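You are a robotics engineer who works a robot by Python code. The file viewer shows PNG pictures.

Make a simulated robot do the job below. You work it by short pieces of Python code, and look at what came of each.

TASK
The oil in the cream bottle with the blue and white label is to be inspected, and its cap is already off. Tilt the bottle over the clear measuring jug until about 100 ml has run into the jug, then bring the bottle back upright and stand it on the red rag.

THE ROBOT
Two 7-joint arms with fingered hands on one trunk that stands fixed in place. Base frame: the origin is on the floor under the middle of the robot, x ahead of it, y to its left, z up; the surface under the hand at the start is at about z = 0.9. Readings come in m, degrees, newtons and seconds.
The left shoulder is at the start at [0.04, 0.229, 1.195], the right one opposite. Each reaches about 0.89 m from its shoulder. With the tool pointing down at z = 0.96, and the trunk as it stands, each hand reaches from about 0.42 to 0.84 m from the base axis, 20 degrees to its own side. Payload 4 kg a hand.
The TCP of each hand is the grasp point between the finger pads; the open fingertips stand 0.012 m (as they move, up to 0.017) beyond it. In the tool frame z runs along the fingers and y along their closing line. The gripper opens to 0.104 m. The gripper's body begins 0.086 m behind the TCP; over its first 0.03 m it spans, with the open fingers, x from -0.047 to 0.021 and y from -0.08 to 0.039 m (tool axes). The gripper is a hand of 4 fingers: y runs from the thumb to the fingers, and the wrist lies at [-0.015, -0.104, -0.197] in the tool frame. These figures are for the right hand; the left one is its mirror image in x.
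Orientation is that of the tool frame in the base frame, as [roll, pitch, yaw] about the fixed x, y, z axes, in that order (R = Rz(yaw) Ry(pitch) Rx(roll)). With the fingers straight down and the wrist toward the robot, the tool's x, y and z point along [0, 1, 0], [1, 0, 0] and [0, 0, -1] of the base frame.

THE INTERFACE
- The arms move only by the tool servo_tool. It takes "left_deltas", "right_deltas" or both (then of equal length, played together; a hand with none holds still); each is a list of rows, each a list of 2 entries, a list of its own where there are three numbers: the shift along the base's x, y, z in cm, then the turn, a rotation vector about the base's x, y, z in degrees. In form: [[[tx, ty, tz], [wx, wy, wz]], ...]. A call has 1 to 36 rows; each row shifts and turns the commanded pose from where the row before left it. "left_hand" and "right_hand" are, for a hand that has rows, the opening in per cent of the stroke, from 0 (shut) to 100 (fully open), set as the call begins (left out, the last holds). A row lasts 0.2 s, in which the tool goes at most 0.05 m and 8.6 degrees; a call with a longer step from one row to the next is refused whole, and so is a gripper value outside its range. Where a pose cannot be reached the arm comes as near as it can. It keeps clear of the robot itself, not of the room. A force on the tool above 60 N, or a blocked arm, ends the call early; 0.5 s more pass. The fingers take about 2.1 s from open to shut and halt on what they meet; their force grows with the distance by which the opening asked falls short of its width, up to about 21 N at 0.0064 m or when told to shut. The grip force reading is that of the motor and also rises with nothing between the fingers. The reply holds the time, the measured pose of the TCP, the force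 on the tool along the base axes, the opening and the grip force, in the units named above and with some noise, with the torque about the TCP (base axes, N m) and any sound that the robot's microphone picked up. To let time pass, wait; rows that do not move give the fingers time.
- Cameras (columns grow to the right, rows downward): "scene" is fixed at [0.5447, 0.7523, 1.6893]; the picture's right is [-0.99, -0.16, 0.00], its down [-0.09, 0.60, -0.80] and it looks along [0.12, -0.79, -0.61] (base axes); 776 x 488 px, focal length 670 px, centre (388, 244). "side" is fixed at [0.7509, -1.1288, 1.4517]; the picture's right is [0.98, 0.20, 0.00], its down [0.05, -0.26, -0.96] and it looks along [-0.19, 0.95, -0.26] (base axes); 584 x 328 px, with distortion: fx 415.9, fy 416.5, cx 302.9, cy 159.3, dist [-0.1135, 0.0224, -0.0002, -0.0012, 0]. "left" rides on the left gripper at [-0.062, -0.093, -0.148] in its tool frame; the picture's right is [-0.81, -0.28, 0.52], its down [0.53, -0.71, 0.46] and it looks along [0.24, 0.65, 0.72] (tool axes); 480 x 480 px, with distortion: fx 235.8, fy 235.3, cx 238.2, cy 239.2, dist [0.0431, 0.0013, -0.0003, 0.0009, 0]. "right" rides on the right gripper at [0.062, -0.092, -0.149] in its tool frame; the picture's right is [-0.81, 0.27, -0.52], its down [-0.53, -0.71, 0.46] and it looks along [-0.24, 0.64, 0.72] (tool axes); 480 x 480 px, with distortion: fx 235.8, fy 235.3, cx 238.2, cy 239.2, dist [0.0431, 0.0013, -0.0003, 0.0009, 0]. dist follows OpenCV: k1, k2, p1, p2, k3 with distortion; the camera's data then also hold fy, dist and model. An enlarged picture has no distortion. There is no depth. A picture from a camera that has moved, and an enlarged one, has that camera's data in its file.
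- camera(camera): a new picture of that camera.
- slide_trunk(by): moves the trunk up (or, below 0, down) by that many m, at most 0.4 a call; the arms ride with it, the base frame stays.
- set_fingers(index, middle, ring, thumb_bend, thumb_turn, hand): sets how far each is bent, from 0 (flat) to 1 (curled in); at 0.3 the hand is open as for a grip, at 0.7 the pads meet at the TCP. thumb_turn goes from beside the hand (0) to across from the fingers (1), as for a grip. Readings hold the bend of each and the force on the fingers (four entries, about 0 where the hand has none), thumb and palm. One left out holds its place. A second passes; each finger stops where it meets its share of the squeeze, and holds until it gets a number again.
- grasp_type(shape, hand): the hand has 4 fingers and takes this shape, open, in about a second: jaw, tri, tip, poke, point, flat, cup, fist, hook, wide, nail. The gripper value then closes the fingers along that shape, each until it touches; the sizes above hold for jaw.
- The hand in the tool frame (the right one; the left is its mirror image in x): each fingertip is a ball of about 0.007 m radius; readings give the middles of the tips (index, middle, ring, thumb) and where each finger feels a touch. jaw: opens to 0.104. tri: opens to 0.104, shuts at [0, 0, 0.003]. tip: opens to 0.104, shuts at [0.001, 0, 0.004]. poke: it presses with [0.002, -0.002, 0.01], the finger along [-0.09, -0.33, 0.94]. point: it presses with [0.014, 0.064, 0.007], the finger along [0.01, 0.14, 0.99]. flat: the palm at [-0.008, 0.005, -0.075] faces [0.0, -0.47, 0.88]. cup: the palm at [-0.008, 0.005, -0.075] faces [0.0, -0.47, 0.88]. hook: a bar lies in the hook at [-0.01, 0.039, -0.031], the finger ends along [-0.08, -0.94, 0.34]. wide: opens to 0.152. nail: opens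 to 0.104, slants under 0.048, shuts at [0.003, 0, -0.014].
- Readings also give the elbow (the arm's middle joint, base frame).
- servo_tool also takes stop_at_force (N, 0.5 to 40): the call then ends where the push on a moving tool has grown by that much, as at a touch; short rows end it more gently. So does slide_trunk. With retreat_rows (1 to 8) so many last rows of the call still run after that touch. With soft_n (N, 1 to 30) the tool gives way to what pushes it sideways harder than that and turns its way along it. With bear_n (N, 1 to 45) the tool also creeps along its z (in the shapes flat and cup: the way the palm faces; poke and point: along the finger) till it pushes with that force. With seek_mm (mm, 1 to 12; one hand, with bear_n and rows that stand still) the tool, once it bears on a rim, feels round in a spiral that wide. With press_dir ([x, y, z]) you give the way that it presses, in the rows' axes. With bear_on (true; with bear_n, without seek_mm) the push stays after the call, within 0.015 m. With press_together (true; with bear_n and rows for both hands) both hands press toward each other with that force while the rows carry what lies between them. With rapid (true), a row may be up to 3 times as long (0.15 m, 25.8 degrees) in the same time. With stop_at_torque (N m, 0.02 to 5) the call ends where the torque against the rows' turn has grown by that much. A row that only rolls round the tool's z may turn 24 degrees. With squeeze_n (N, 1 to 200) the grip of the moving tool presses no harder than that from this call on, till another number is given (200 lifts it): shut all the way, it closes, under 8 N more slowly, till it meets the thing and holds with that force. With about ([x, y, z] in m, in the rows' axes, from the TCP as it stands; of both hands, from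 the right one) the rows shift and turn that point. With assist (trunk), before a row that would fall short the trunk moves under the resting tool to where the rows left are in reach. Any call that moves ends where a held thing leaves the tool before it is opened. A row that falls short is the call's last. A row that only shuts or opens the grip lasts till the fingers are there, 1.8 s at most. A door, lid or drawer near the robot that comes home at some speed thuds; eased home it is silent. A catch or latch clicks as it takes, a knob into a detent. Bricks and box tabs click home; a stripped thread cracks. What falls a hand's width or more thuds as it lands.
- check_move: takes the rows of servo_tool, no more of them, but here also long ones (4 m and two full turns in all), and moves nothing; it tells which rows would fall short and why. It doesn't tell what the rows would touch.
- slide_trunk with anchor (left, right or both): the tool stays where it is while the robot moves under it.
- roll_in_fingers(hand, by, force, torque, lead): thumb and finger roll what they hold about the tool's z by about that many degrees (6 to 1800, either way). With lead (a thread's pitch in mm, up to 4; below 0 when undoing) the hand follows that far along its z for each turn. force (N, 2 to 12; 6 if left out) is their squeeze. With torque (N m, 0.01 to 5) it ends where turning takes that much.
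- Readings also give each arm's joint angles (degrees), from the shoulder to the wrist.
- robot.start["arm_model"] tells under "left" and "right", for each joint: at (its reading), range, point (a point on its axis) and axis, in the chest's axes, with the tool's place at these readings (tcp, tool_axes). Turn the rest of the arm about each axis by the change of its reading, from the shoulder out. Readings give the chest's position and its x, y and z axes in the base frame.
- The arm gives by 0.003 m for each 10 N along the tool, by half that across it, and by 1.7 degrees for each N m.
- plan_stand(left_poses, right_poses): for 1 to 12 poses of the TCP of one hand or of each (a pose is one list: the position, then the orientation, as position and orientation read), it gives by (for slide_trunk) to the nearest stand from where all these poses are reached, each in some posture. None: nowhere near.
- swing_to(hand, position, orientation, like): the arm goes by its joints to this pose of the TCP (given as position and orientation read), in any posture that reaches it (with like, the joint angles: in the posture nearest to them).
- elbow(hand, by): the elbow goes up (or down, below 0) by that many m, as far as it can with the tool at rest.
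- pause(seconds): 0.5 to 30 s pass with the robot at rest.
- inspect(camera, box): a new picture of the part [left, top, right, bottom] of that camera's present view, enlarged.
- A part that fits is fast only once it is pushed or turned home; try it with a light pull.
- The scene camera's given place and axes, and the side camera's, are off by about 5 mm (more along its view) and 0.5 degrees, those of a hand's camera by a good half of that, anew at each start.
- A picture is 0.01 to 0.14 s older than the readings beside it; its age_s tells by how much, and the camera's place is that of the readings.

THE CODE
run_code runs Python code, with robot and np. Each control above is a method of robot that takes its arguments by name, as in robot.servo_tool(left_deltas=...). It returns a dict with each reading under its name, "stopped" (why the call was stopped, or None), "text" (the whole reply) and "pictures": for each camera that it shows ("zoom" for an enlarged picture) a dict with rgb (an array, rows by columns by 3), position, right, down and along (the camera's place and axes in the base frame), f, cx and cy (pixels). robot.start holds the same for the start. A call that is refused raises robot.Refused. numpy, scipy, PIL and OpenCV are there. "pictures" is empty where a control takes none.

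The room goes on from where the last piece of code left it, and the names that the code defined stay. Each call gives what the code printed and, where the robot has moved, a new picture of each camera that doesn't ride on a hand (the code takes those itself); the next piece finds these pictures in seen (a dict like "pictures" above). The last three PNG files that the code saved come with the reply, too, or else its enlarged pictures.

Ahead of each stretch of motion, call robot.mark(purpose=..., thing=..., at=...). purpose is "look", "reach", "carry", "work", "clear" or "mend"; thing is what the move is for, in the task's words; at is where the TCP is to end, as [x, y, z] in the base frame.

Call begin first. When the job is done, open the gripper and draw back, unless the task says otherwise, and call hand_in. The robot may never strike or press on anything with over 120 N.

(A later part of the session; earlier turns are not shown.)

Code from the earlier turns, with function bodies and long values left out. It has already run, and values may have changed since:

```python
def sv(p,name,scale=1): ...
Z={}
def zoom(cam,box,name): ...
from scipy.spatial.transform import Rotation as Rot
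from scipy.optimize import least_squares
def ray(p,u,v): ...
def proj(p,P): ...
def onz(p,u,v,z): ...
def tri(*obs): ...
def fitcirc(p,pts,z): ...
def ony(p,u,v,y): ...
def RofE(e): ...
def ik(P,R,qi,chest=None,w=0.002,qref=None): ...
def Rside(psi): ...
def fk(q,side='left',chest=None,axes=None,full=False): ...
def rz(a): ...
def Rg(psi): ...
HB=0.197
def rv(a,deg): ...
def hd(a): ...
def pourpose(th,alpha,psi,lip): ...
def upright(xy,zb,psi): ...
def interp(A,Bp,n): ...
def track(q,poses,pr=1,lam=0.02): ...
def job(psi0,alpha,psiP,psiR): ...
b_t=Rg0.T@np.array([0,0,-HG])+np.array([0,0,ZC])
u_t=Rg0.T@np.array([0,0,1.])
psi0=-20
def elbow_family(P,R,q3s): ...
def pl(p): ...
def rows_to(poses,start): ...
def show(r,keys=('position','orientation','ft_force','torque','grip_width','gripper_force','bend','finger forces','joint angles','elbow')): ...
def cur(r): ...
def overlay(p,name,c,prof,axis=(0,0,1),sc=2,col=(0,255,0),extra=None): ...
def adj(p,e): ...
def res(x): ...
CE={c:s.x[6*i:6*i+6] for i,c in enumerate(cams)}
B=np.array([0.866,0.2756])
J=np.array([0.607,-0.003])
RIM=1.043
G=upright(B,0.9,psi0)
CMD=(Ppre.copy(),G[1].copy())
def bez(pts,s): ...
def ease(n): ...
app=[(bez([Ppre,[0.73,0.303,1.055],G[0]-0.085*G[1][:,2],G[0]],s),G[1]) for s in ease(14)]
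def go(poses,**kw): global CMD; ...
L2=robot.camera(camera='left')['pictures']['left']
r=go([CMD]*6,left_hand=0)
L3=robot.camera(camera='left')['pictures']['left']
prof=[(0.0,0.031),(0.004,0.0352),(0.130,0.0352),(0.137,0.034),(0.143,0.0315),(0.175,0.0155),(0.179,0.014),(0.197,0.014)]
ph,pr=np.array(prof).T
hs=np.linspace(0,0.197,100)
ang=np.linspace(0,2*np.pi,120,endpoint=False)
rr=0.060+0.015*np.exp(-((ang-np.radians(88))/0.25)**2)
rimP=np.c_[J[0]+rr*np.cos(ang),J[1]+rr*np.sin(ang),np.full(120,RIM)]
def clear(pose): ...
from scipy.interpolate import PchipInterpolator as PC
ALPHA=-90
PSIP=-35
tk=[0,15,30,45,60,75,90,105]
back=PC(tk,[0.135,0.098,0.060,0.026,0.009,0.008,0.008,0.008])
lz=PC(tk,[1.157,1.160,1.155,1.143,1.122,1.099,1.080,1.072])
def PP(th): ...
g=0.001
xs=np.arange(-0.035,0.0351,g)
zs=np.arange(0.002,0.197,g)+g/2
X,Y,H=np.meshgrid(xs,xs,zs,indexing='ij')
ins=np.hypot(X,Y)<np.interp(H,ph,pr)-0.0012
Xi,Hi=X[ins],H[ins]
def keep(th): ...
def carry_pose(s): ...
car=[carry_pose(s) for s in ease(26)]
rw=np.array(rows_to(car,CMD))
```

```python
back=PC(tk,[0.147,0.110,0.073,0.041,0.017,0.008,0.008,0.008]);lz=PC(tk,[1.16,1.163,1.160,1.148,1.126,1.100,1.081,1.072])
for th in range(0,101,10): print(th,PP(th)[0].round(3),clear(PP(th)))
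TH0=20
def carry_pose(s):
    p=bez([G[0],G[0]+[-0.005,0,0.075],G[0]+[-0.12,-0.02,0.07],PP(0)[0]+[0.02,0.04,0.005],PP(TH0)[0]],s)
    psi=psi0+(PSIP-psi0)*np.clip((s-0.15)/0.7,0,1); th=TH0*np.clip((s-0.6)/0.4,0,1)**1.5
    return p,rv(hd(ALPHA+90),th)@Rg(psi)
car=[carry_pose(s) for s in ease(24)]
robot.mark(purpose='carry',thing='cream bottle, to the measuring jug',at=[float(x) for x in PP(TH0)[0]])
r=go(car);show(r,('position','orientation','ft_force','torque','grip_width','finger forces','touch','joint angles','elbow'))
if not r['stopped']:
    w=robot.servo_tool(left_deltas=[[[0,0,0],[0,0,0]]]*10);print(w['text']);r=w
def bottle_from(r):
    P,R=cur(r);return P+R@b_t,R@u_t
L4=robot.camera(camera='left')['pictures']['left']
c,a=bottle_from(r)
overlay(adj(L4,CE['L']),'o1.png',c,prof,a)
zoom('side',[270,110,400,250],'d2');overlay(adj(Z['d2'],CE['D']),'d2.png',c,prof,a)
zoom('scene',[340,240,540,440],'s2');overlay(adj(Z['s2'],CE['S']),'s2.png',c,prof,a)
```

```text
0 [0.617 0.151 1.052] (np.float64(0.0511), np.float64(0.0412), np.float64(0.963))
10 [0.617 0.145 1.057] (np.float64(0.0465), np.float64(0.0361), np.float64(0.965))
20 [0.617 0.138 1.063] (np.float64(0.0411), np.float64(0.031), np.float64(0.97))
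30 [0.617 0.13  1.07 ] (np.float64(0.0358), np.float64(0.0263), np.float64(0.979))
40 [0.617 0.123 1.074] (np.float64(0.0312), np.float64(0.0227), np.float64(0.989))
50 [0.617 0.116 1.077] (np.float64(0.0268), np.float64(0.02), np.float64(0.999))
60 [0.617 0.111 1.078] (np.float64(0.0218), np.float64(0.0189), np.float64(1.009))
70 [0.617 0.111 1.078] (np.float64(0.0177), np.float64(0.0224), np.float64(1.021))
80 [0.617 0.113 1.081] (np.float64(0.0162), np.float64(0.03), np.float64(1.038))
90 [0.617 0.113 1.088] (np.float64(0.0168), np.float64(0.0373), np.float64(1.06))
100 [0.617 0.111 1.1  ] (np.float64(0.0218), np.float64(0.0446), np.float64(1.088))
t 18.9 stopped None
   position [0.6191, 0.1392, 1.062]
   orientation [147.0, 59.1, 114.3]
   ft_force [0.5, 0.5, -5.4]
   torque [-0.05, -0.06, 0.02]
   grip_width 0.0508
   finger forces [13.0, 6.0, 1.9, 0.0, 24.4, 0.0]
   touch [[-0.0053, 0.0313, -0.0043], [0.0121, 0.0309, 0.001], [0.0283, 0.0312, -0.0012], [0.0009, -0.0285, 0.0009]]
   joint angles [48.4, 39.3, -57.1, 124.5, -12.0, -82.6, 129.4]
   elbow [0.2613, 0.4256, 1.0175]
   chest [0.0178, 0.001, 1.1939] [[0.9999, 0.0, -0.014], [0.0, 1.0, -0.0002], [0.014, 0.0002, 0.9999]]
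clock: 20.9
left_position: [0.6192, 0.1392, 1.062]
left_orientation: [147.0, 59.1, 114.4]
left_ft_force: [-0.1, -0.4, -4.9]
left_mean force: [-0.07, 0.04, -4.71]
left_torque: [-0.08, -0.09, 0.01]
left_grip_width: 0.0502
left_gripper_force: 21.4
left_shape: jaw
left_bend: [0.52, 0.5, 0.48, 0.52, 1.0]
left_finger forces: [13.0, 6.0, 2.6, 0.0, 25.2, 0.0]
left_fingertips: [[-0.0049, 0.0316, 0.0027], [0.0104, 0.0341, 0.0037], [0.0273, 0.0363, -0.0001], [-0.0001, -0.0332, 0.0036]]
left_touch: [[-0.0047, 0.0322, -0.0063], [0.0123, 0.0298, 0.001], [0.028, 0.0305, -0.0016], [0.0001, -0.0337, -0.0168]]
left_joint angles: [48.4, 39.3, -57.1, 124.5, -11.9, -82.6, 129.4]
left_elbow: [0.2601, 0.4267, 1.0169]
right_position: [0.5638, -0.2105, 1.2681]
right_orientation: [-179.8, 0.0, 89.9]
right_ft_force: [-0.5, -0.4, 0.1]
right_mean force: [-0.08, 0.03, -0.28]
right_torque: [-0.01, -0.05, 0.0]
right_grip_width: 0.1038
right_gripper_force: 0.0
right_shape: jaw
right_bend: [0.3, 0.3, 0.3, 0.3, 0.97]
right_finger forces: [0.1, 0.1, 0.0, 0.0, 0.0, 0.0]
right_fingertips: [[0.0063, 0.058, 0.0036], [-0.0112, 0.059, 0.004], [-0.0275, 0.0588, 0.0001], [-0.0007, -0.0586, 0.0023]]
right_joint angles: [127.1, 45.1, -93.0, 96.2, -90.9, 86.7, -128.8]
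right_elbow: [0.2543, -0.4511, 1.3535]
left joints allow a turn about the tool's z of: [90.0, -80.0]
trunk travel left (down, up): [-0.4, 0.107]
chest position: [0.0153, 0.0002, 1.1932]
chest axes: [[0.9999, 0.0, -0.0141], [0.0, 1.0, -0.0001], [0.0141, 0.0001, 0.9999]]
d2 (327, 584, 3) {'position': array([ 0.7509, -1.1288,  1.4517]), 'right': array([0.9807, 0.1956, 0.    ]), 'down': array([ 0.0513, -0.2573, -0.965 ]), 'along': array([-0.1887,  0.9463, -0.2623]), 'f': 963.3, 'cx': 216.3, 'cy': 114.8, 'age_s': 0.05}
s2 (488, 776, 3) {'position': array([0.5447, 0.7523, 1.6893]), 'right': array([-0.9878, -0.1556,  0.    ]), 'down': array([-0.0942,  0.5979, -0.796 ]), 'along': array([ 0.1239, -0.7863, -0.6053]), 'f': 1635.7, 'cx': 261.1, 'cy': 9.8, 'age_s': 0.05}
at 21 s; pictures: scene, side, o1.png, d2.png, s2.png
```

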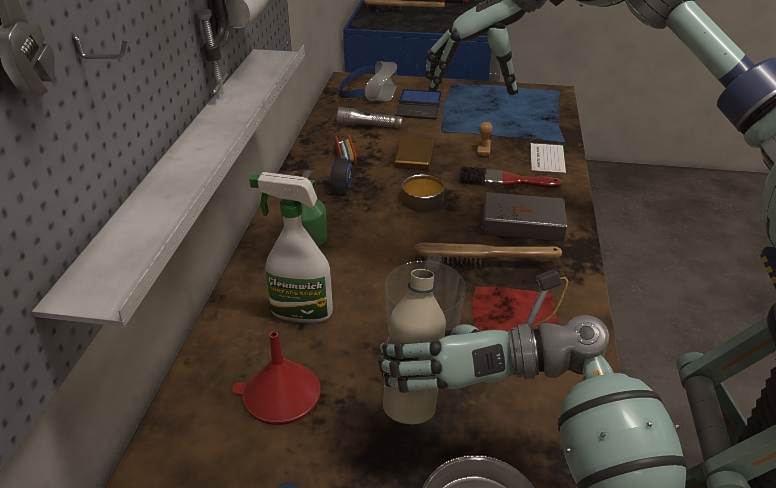

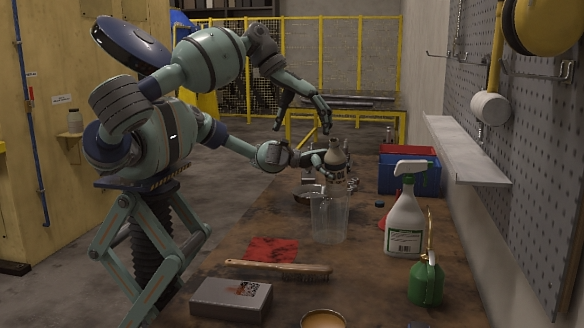

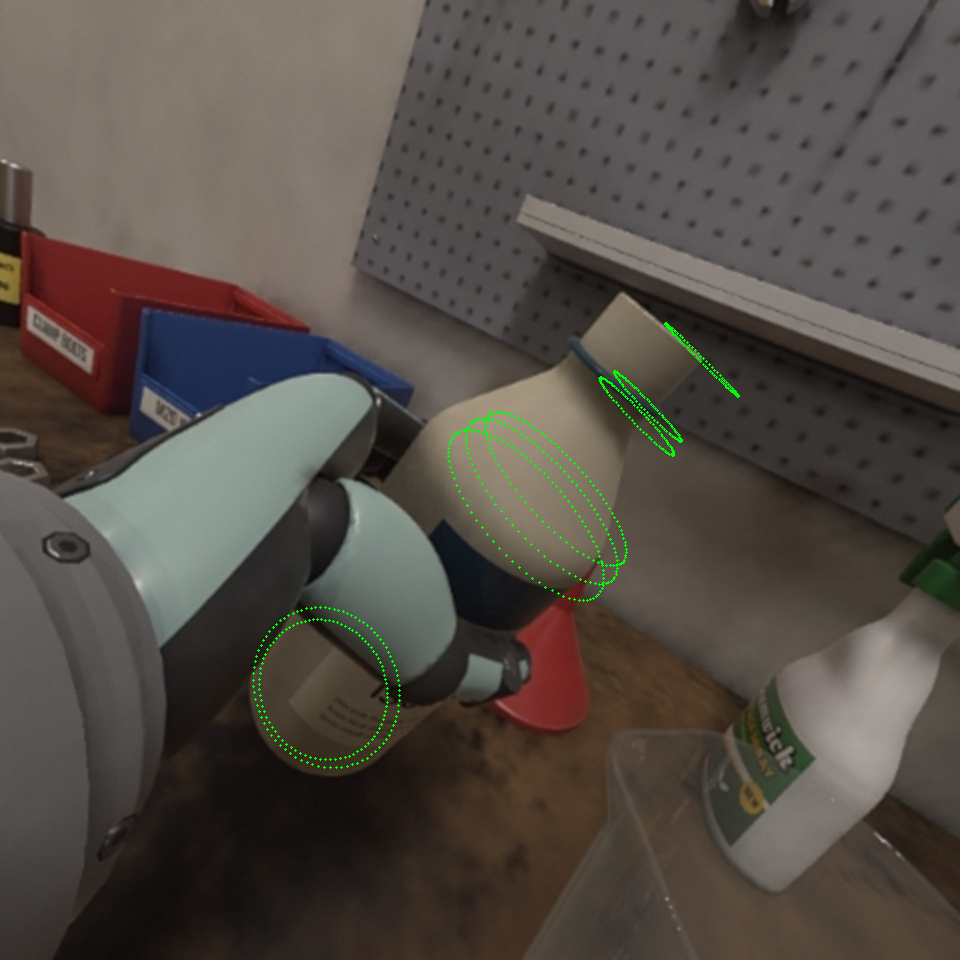

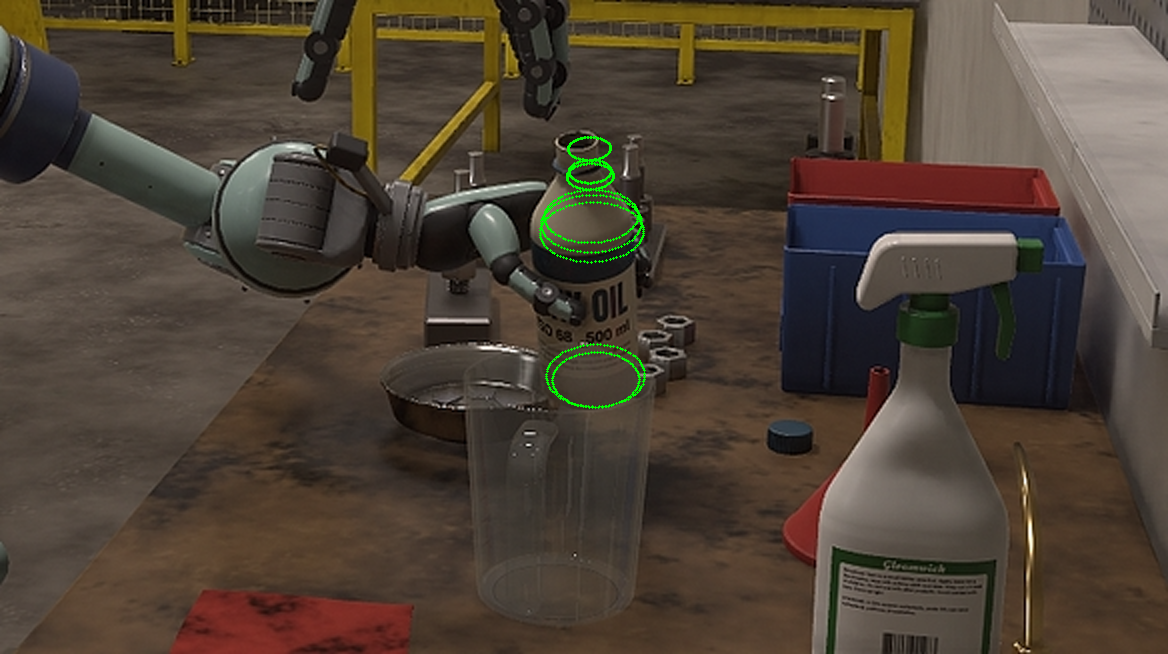

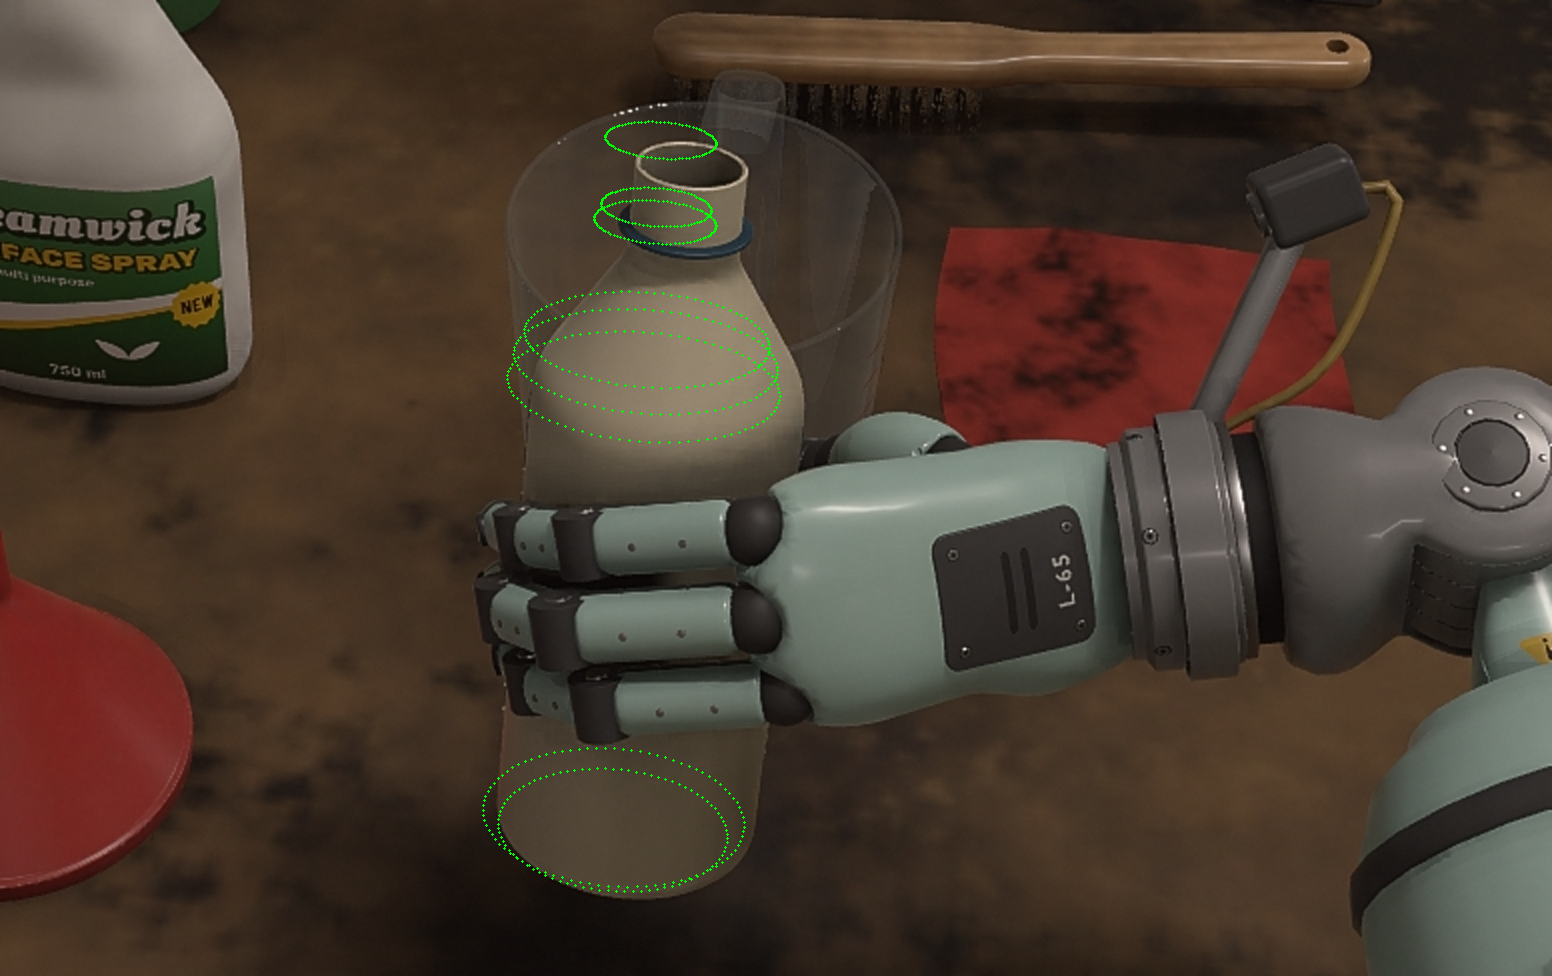

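```python
zoom('left',[105,130,365,400],'l4');sv(Z['l4'],'l4.png',2)
zoom('scene',[370,260,470,430],'s4');sv(Z['s4'],'s4.png',2)
zoom('right',[0,100,200,300],'r4');sv(Z['r4'],'r4.png',2)
```

```text
l4 (480, 480, 3) {'position': array([0.4606, 0.101 , 1.1553]), 'right': array([ 0.4257, -0.8148,  0.3935]), 'down': array([-0.1592, -0.4956, -0.8538]), 'along': array([ 0.8907,  0.3009, -0.3407]), 'f': 424.6, 'cx': 245.8, 'cy': 195.2, 'age_s': 0.048}
s4 (488, 776, 3) {'position': array([0.5447, 0.7523, 1.6893]), 'right': array([-0.9878, -0.1556,  0.    ]), 'down': array([-0.0942,  0.5979, -0.796 ]), 'along': array([ 0.1239, -0.7863, -0.6053]), 'f': 1924.4, 'cx': 296.1, 'cy': -45.9, 'age_s': 0.05}
r4 (480, 480, 3) {'position': array([ 0.4714, -0.1467,  1.4162]), 'right': array([ 0.2743, -0.81  ,  0.5183]), 'down': array([-0.7156, -0.532 , -0.4527]), 'along': array([ 0.6425, -0.2466, -0.7255]), 'f': 571.6, 'cx': 563.0, 'cy': 332.6, 'age_s': 0.043}
at 21 s; pictures: l4.png, s4.png, r4.png
```

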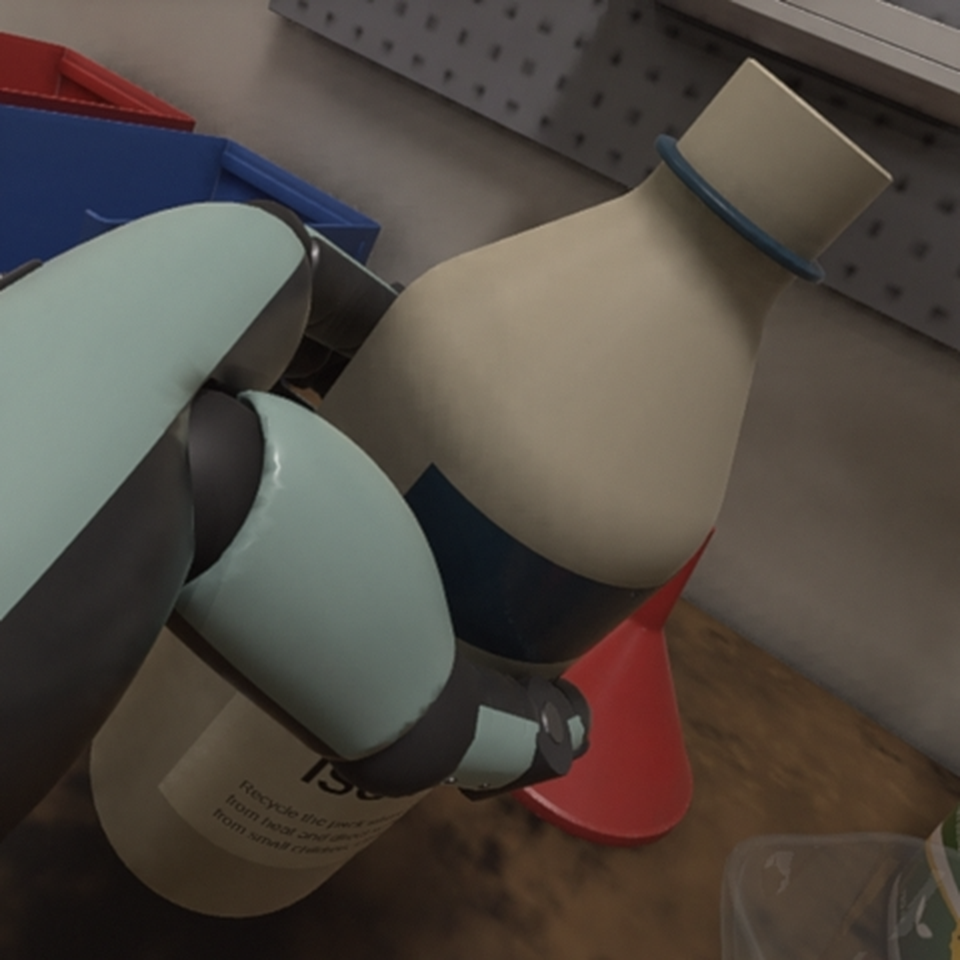

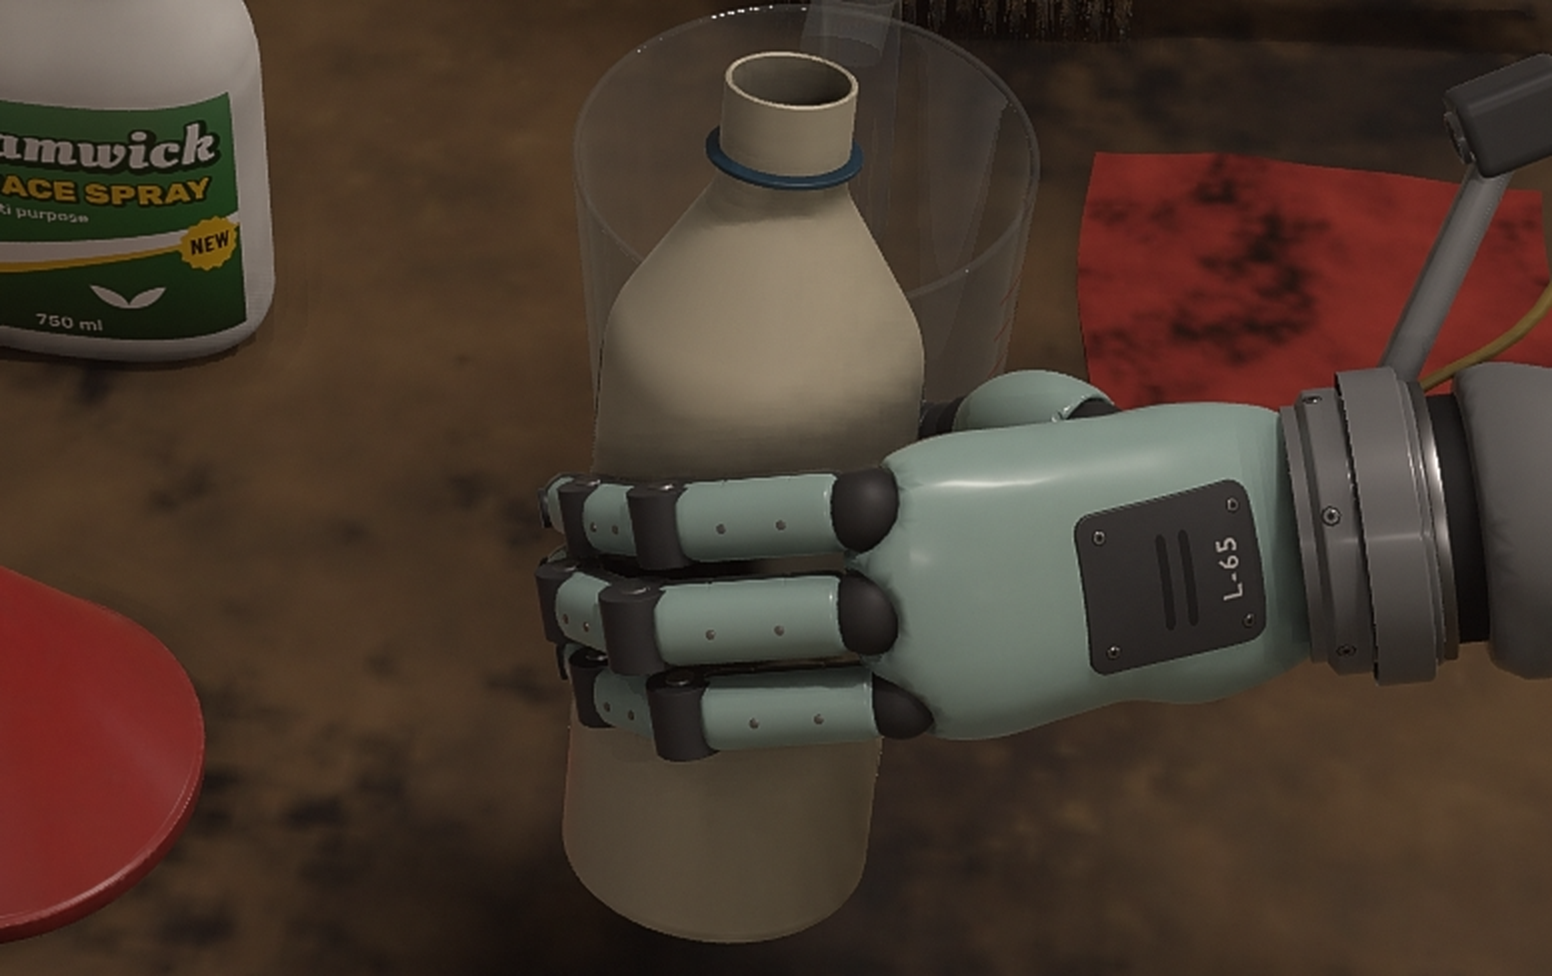

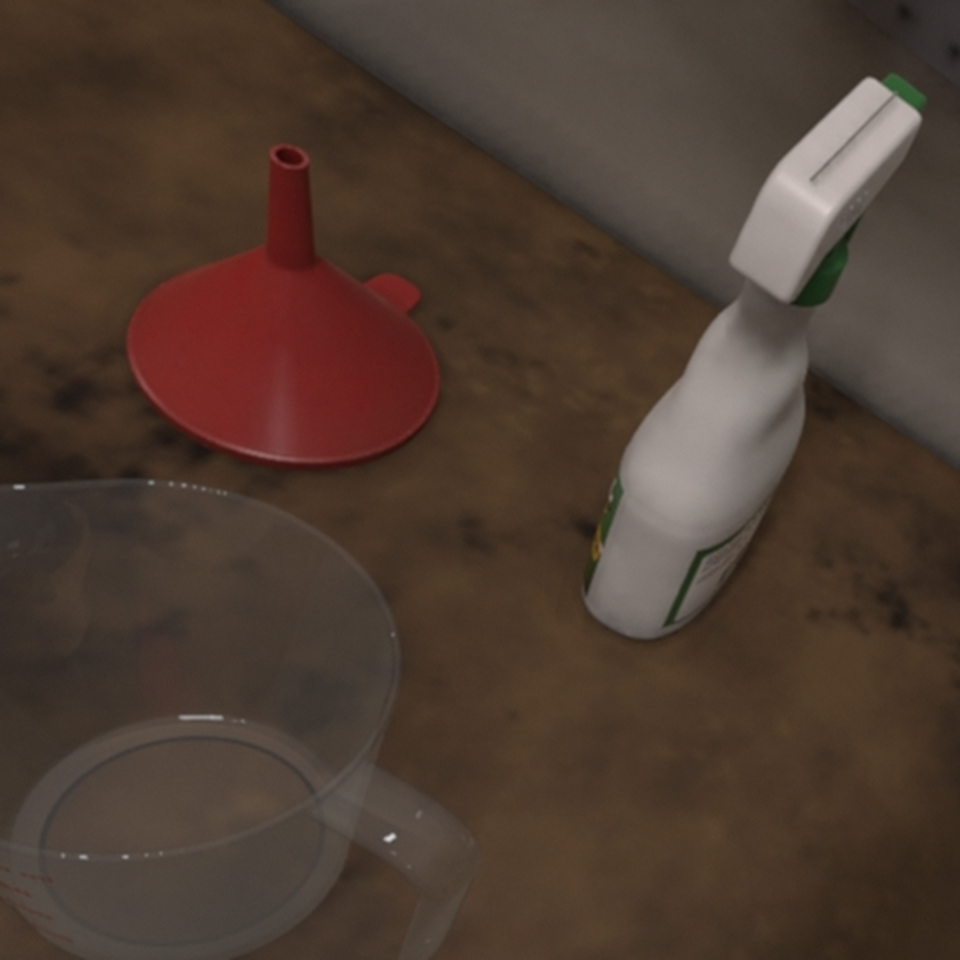

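```python
def sdist(p,u,v,c,a,prof):
    o,d=ray(p,u,v);ph,pr=np.array(prof).T
    h=np.linspace(0,ph[-1],400);rad=np.interp(h,ph,pr)
    # hit points on planes of the circles, plus distance from ray to each circle
    e1=np.cross(a,d);e1/=np.linalg.norm(e1);e2=np.cross(a,e1);n2=np.cross(d,e1)
    C=c+np.outer(h,a)-o;x=C@e1;y=C@n2;k=abs(e2@n2)
    t=np.linspace(0,2*np.pi,240)
    D=np.hypot(x[:,None]+rad[:,None]*np.cos(t),y[:,None]+k*rad[:,None]*np.sin(t)).min(1)
    ins=(x/rad)**2+(y/(max(k,1e-3)*rad))**2<1
    return np.where(ins,-D,D).min()
def fitb(sil,pts,c0,a0,prof,pw=0.02):
    e1=np.cross(a0,[1,0.01,0]);e1/=np.linalg.norm(e1);e2=np.cross(a0,e1)
    def un(x):
        a=a0+x[3]*e1+x[4]*e2;a/=np.linalg.norm(a);return c0+x[:3]+0.1*(a0-a),a
    def f(x):
        c,a=un(x);o=[sdist(p,u,v,c,a,prof) for p,u,v in sil]
        for p,u,v,h in pts:
            P=c+h*a;dd=(P-p['position'])@p['along'];o+=list((proj(p,P)[0]-[u,v])/p['f']*dd*1.5)
        return np.r_[o,pw*x[:3],pw*0.1*x[3:]]*1000
    s=least_squares(f,np.zeros(5),diff_step=None,x_scale=[.001]*3+[.01]*2,jac=lambda x:np.array([(f(x+e)-f(x-e))/(2*e.sum()) for e in np.diag([3e-4]*3+[3e-3]*2)]).T)
    print('res',s.fun[:-5].round(1));return un(s.x)
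l4=adj(Z['l4'],CE['L']);s4=adj(Z['s4'],CE['S'])
h2=lambda p,L:[(p,u/2-.25,v/2-.25) for u,v in L]
sil=h2(l4,[(335,385),(375,325),(640,608),(580,660),(400,820),(340,868),(235,917),(130,872),(91,770),(715,100),(860,212)])+h2(s4,[(596,440),(922,390),(568,760),(876,770),(735,943),(640,925),(820,921),(722,110),(855,120)])
pts=[(l4,821/2,118/2,0.197),(s4,792/2,80/2,0.197)]
c,a=fitb(sil,pts,*bottle_from(r),prof)
P,R=cur(r);b_t0,u_t0=b_t.copy(),u_t.copy()
b_t=R.T@(c-P);u_t=R.T@a
print(b_t0,b_t,u_t0,u_t,np.degrees(np.arccos(u_t@u_t0)),'tilt',np.degrees(np.arccos(a[2])),c,a)
overlay(l4,'o1.png',c,prof,a);overlay(s4,'o2.png',c,prof,a);overlay(adj(Z['d2'],CE['D']),'d2.png',c,prof,a)
```

```text
res [-0.7 -0.2  0.   0.   0.6  0.1 -0.6 -0.4 -1.   0.2 -0.1 -0.6 -0.2 -0.8
  0.2  0.7  0.6  0.6  0.2  0.1 -0.2  0.4 -0.  -0.2]
[0.0889 0.     0.0108] [ 0.0896 -0.0038  0.0109] [-0.9659  0.     -0.2588] [-0.9428  0.0448 -0.3303] 5.013184629016337 tilt 15.46658771136615 [0.6066 0.1735 0.9793] [-0.0364 -0.2642  0.9638]
at 21 s; pictures: o1.png, o2.png, d2.png
```

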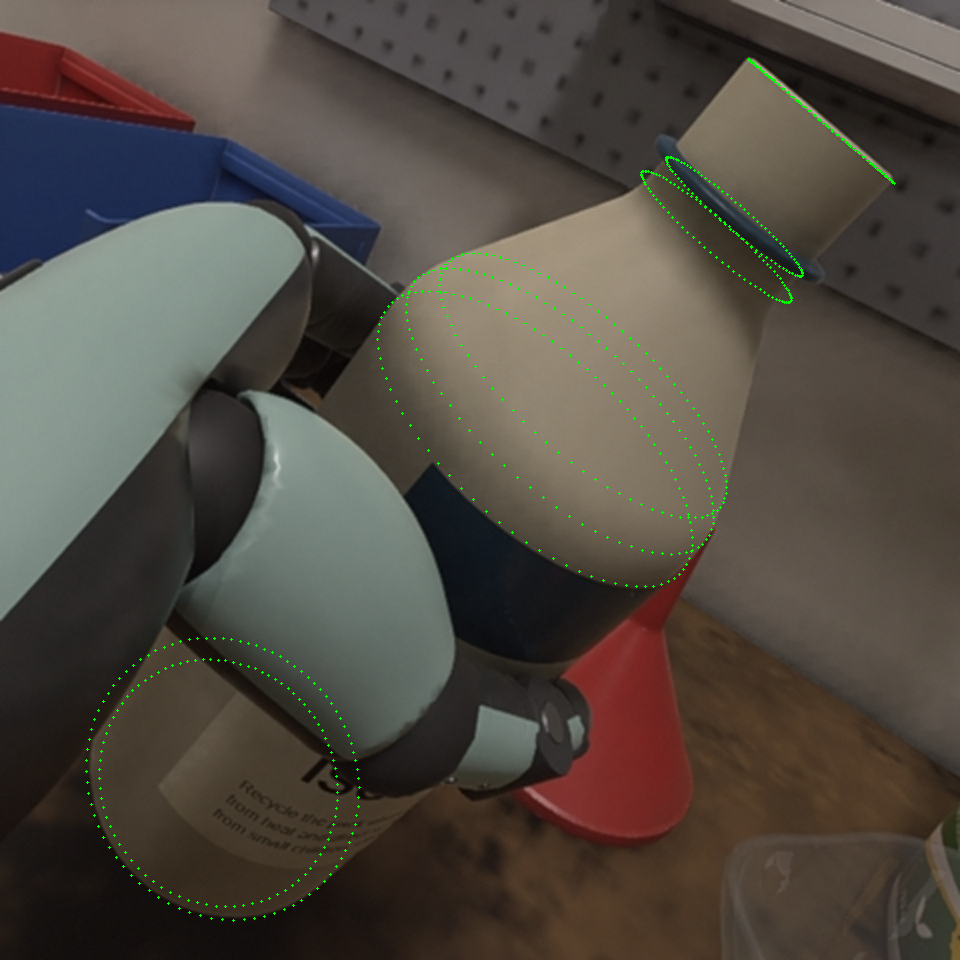

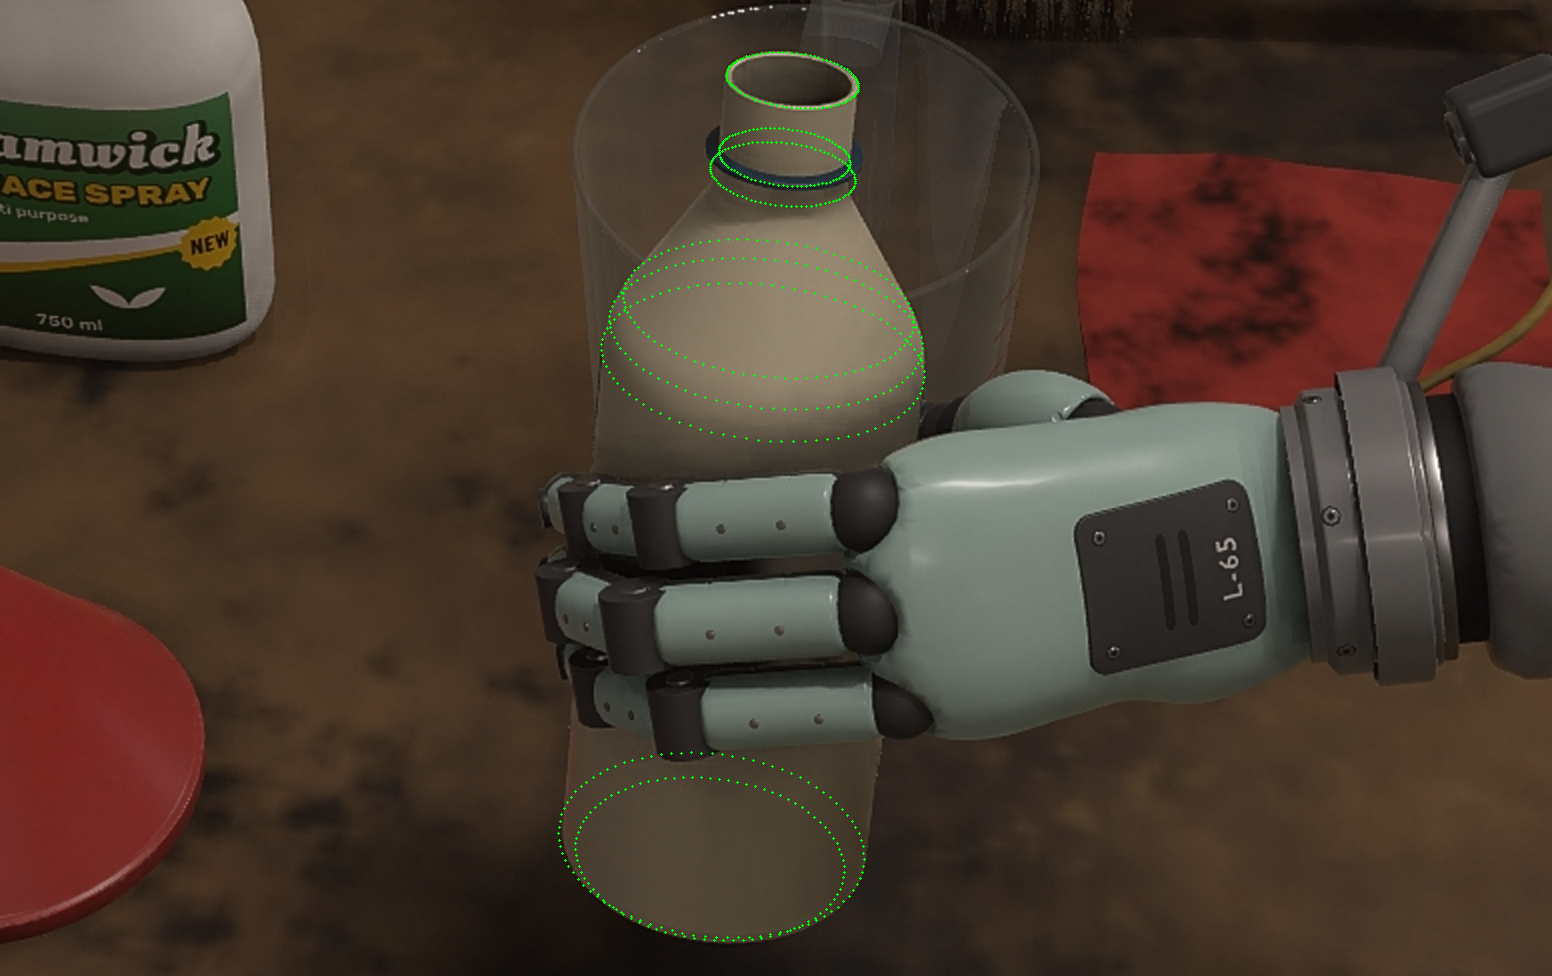

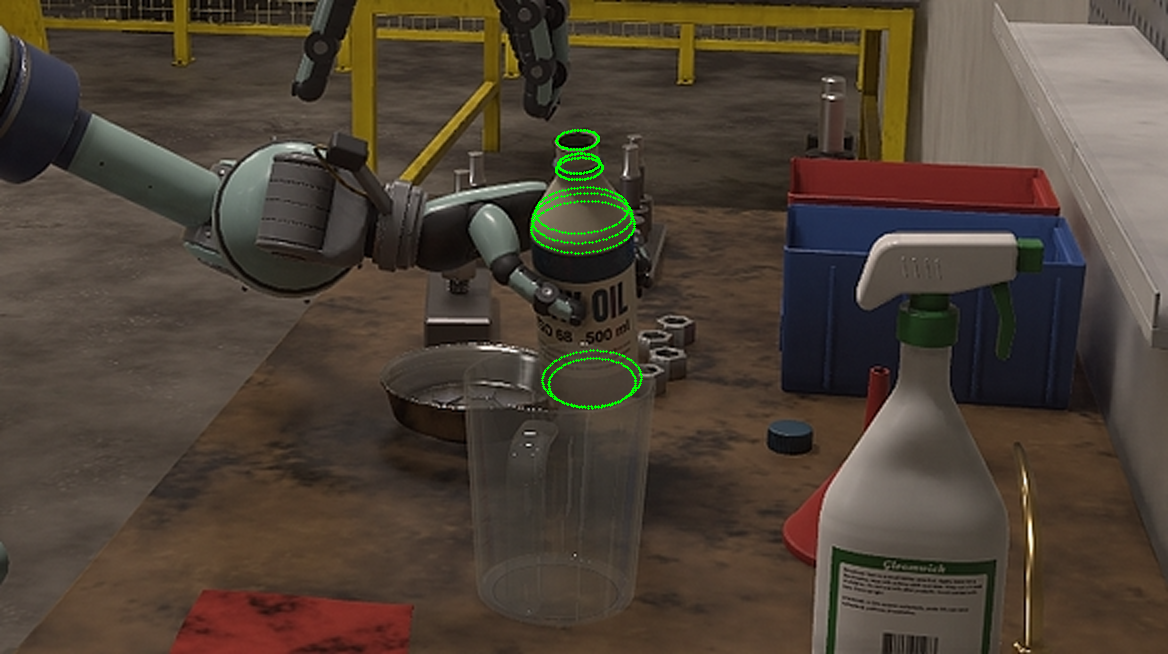

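```python
lj=adj(Z['lj'],CE['L'])
def rj(z): return 0.0498+(0.059-0.0498)*(z-0.9)/(RIM-0.9)
def oncone(p,u,v,far=False):
    o,d=ray(p,u,v);t=np.linspace(0.1,1.6,15001);P=o+np.outer(t,d)
    f=np.hypot(P[:,0]-J[0],P[:,1]-J[1])-rj(P[:,2]);i=np.where(np.diff(np.sign(f)))[0]
    return P[i[-1 if far else 0]]
mk={1000:[(268,316),(322,299)],875:[(266,332),(296,325)],750:[(266,349),(314,335)],625:[(263,365),(290,359)],500:[(261,383),(307,371)],375:[(259,399),(284,394)],250:[(257,415),(300,405)],125:[(256,431),(279,427)]}
mz={v:np.mean([oncone(lj,*q)[2] for q in L]) for v,L in mk.items()};print(mz)
pf=np.polyfit(list(mz),list(mz.values()),2);print([(v,round(np.polyval(pf,v),4)) for v in (0,50,100,125)])
def Rup(psi):
    R=Rg(psi);u=R@u_t;w=np.cross(u,[0,0,1.]);n=np.linalg.norm(w)
    return Rot.from_rotvec(w/n*np.arcsin(n)).as_matrix()@R
def pourpose(th,alpha,psi,lip):
    T=rv(hd(alpha+90),th);R=T@Rup(psi)
    base=lip-0.014*(T@hd(alpha))-HB*(R@u_t)
    return base-R@b_t,R
def upright(xy,zb,psi):
    R=Rup(psi);return np.r_[xy,zb]-R@b_t,R
for th in range(10,101,10): print(th,PP(th)[0].round(3),clear(PP(th)))
print(rows_to([PP(15.5)],CMD))
def blend(start,ref,tgt_list):
    # fade out the offset between the present command and the reference path
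    dp=start[0]-ref[0];dw=Rot.from_matrix(start[1]@ref[1].T).as_rotvec();n=len(tgt_list);o=[]
    for (p,R),s in zip(tgt_list,ease(n)): o.append((p+(1-s)*dp,Rot.from_rotvec((1-s)*dw).as_matrix()@R))
    return o
seq=blend(CMD,PP(15.5),[PP(15.5+(56-15.5)*s) for s in ease(12)])
print([clear(p)[:2] for p in seq])
print(robot.check_move(left_deltas=rows_to(seq+[PP(t) for t in range(60,101,10)],CMD))['text'])
```

```text
{1000: np.float64(1.0185201452377002), 875: np.float64(1.0064717166209045), 750: np.float64(0.992902002471722), 625: np.float64(0.9800828939029762), 500: np.float64(0.9641619183113299), 375: np.float64(0.9500516921908889), 250: np.float64(0.9340805889687988), 125: np.float64(0.9183785171105294)}
[(0, np.float64(0.9013)), (50, np.float64(0.9081)), (100, np.float64(0.9148)), (125, np.float64(0.9181))]
10 [0.623 0.141 1.056] (np.float64(0.0465), np.float64(0.0316), np.float64(0.965))
20 [0.623 0.134 1.061] (np.float64(0.0411), np.float64(0.0268), np.float64(0.97))
30 [0.623 0.127 1.067] (np.float64(0.0358), np.float64(0.0223), np.float64(0.979))
40 [0.623 0.12  1.072] (np.float64(0.0312), np.float64(0.019), np.float64(0.989))
50 [0.623 0.114 1.074] (np.float64(0.0268), np.float64(0.0169), np.float64(0.999))
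60 [0.623 0.11  1.074] (np.float64(0.0218), np.float64(0.0169), np.float64(1.009))
70 [0.623 0.109 1.074] (np.float64(0.0177), np.float64(0.0217), np.float64(1.021))
80 [0.623 0.113 1.077] (np.float64(0.0162), np.float64(0.0302), np.float64(1.038))
90 [0.623 0.114 1.084] (np.float64(0.0168), np.float64(0.0367), np.float64(1.06))
100 [0.623 0.112 1.096] (np.float64(0.0218), np.float64(0.0432), np.float64(1.088))
[[[0.5494111753395536, -0.042903606809172046, -0.41111006911109804], [0.07532013433826967, 1.951975880561849, 0.6248324055712599]]]
[(np.float64(0.045), np.float64(0.0306)), (np.float64(0.0437), np.float64(0.0294)), (np.float64(0.0417), np.float64(0.0276)), (np.float64(0.0393), np.float64(0.0254)), (np.float64(0.0371), np.float64(0.0234)), (np.float64(0.0347), np.float64(0.0215)), (np.float64(0.032), np.float64(0.0196)), (np.float64(0.0298), np.float64(0.0184)), (np.float64(0.0275), np.float64(0.0173)), (np.float64(0.0252), np.float64(0.0163)), (np.float64(0.0238), np.float64(0.0159)), (np.float64(0.0233), np.float64(0.0159))]
every row is in reach
left fingertips at the last pose, as now bent (base frame): [[0.645, 0.103, 1.117], [0.643, 0.117, 1.125], [0.637, 0.13, 1.135], [0.606, 0.119, 1.068]]
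at 21 s; pictures: scene, side
```

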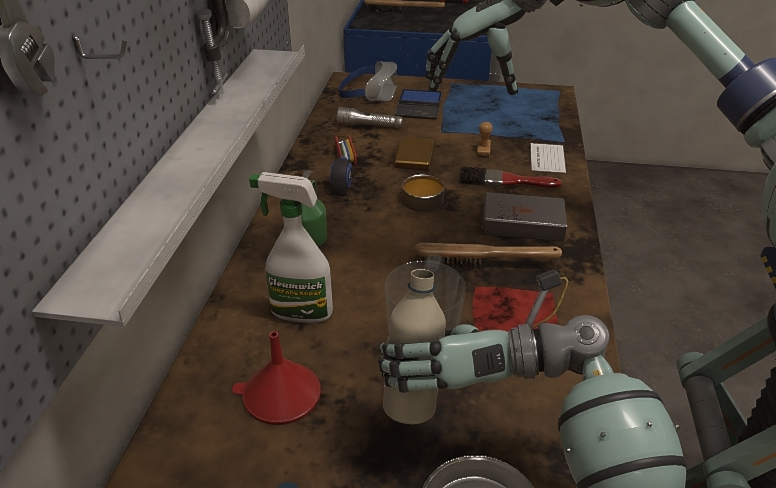

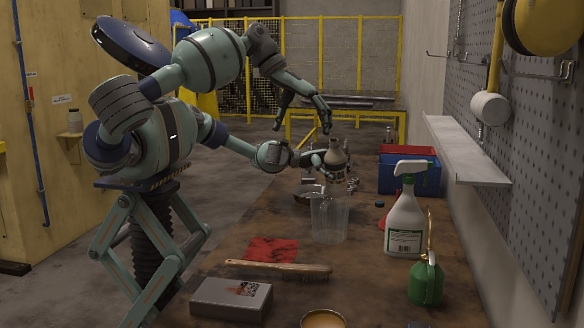

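```python
BOXD=[300,205,360,255];BOXR=[0,235,100,320];BOXL=[270,130,480,340]
def snap(cam,box): return robot.inspect(camera=cam,box=box)['pictures']['zoom']
Dref=snap('side',BOXD);Rref=snap('right',BOXR)
robot.mark(purpose='work',thing='pour about 100 ml of oil from the bottle into the measuring jug',at=[float(x) for x in PP(79)[0]])
r=go(seq);KE=('position','orientation','ft_force','torque','grip_width','finger forces','touch','joint angles','elbow');show(r,KE)
TH=56
c,a=bottle_from(r);print('tilt',np.degrees(np.arccos(a[2])))
L5=robot.camera(camera='left')['pictures']['left']
overlay(adj(L5,CE['L']),'o1.png',c,prof,a)
zoom('side',[270,130,400,260],'d2');overlay(adj(Z['d2'],CE['D']),'d2.png',c,prof,a)
zoom('scene',[340,240,540,440],'s2');overlay(adj(Z['s2'],CE['S']),'s2.png',c,prof,a)
```

```text
t 23.9 stopped None
   position [0.623, 0.1115, 1.0742]
   orientation [132.1, 19.8, 105.4]
   ft_force [-0.2, 0.6, -4.3]
   torque [-0.08, -0.05, 0.0]
   grip_width 0.0496
   finger forces [13.0, 5.5, 2.5, 0.0, 26.3, 0.1]
   touch [[-0.0057, 0.0311, -0.0074], [0.0118, 0.029, 0.0005], [0.0275, 0.0312, -0.0017], [0.0005, -0.0357, -0.0179]]
   joint angles [63.1, 32.0, -72.2, 119.8, -16.1, -96.4, 97.2]
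   elbow [0.32, 0.3845, 1.0632]
   chest [0.0154, 0.0002, 1.1935] [[0.9999, 0.0, -0.0142], [0.0, 1.0, -0.0001], [0.0142, 0.0001, 0.9999]]
tilt 56.01320000658426
d2 (327, 584, 3) {'position': array([ 0.7509, -1.1288,  1.4517]), 'right': array([0.9807, 0.1956, 0.    ]), 'down': array([ 0.0513, -0.2573, -0.965 ]), 'along': array([-0.1887,  0.9463, -0.2623]), 'f': 1035.6, 'cx': 210.6, 'cy': 73.4, 'age_s': 0.051}
s2 (488, 776, 3) {'position': array([0.5447, 0.7523, 1.6893]), 'right': array([-0.9878, -0.1556,  0.    ]), 'down': array([-0.0942,  0.5979, -0.796 ]), 'along': array([ 0.1239, -0.7863, -0.6053]), 'f': 1635.7, 'cx': 261.1, 'cy': 9.8, 'age_s': 0.051}
at 24 s; pictures: scene, side, o1.png, d2.png, s2.png
```

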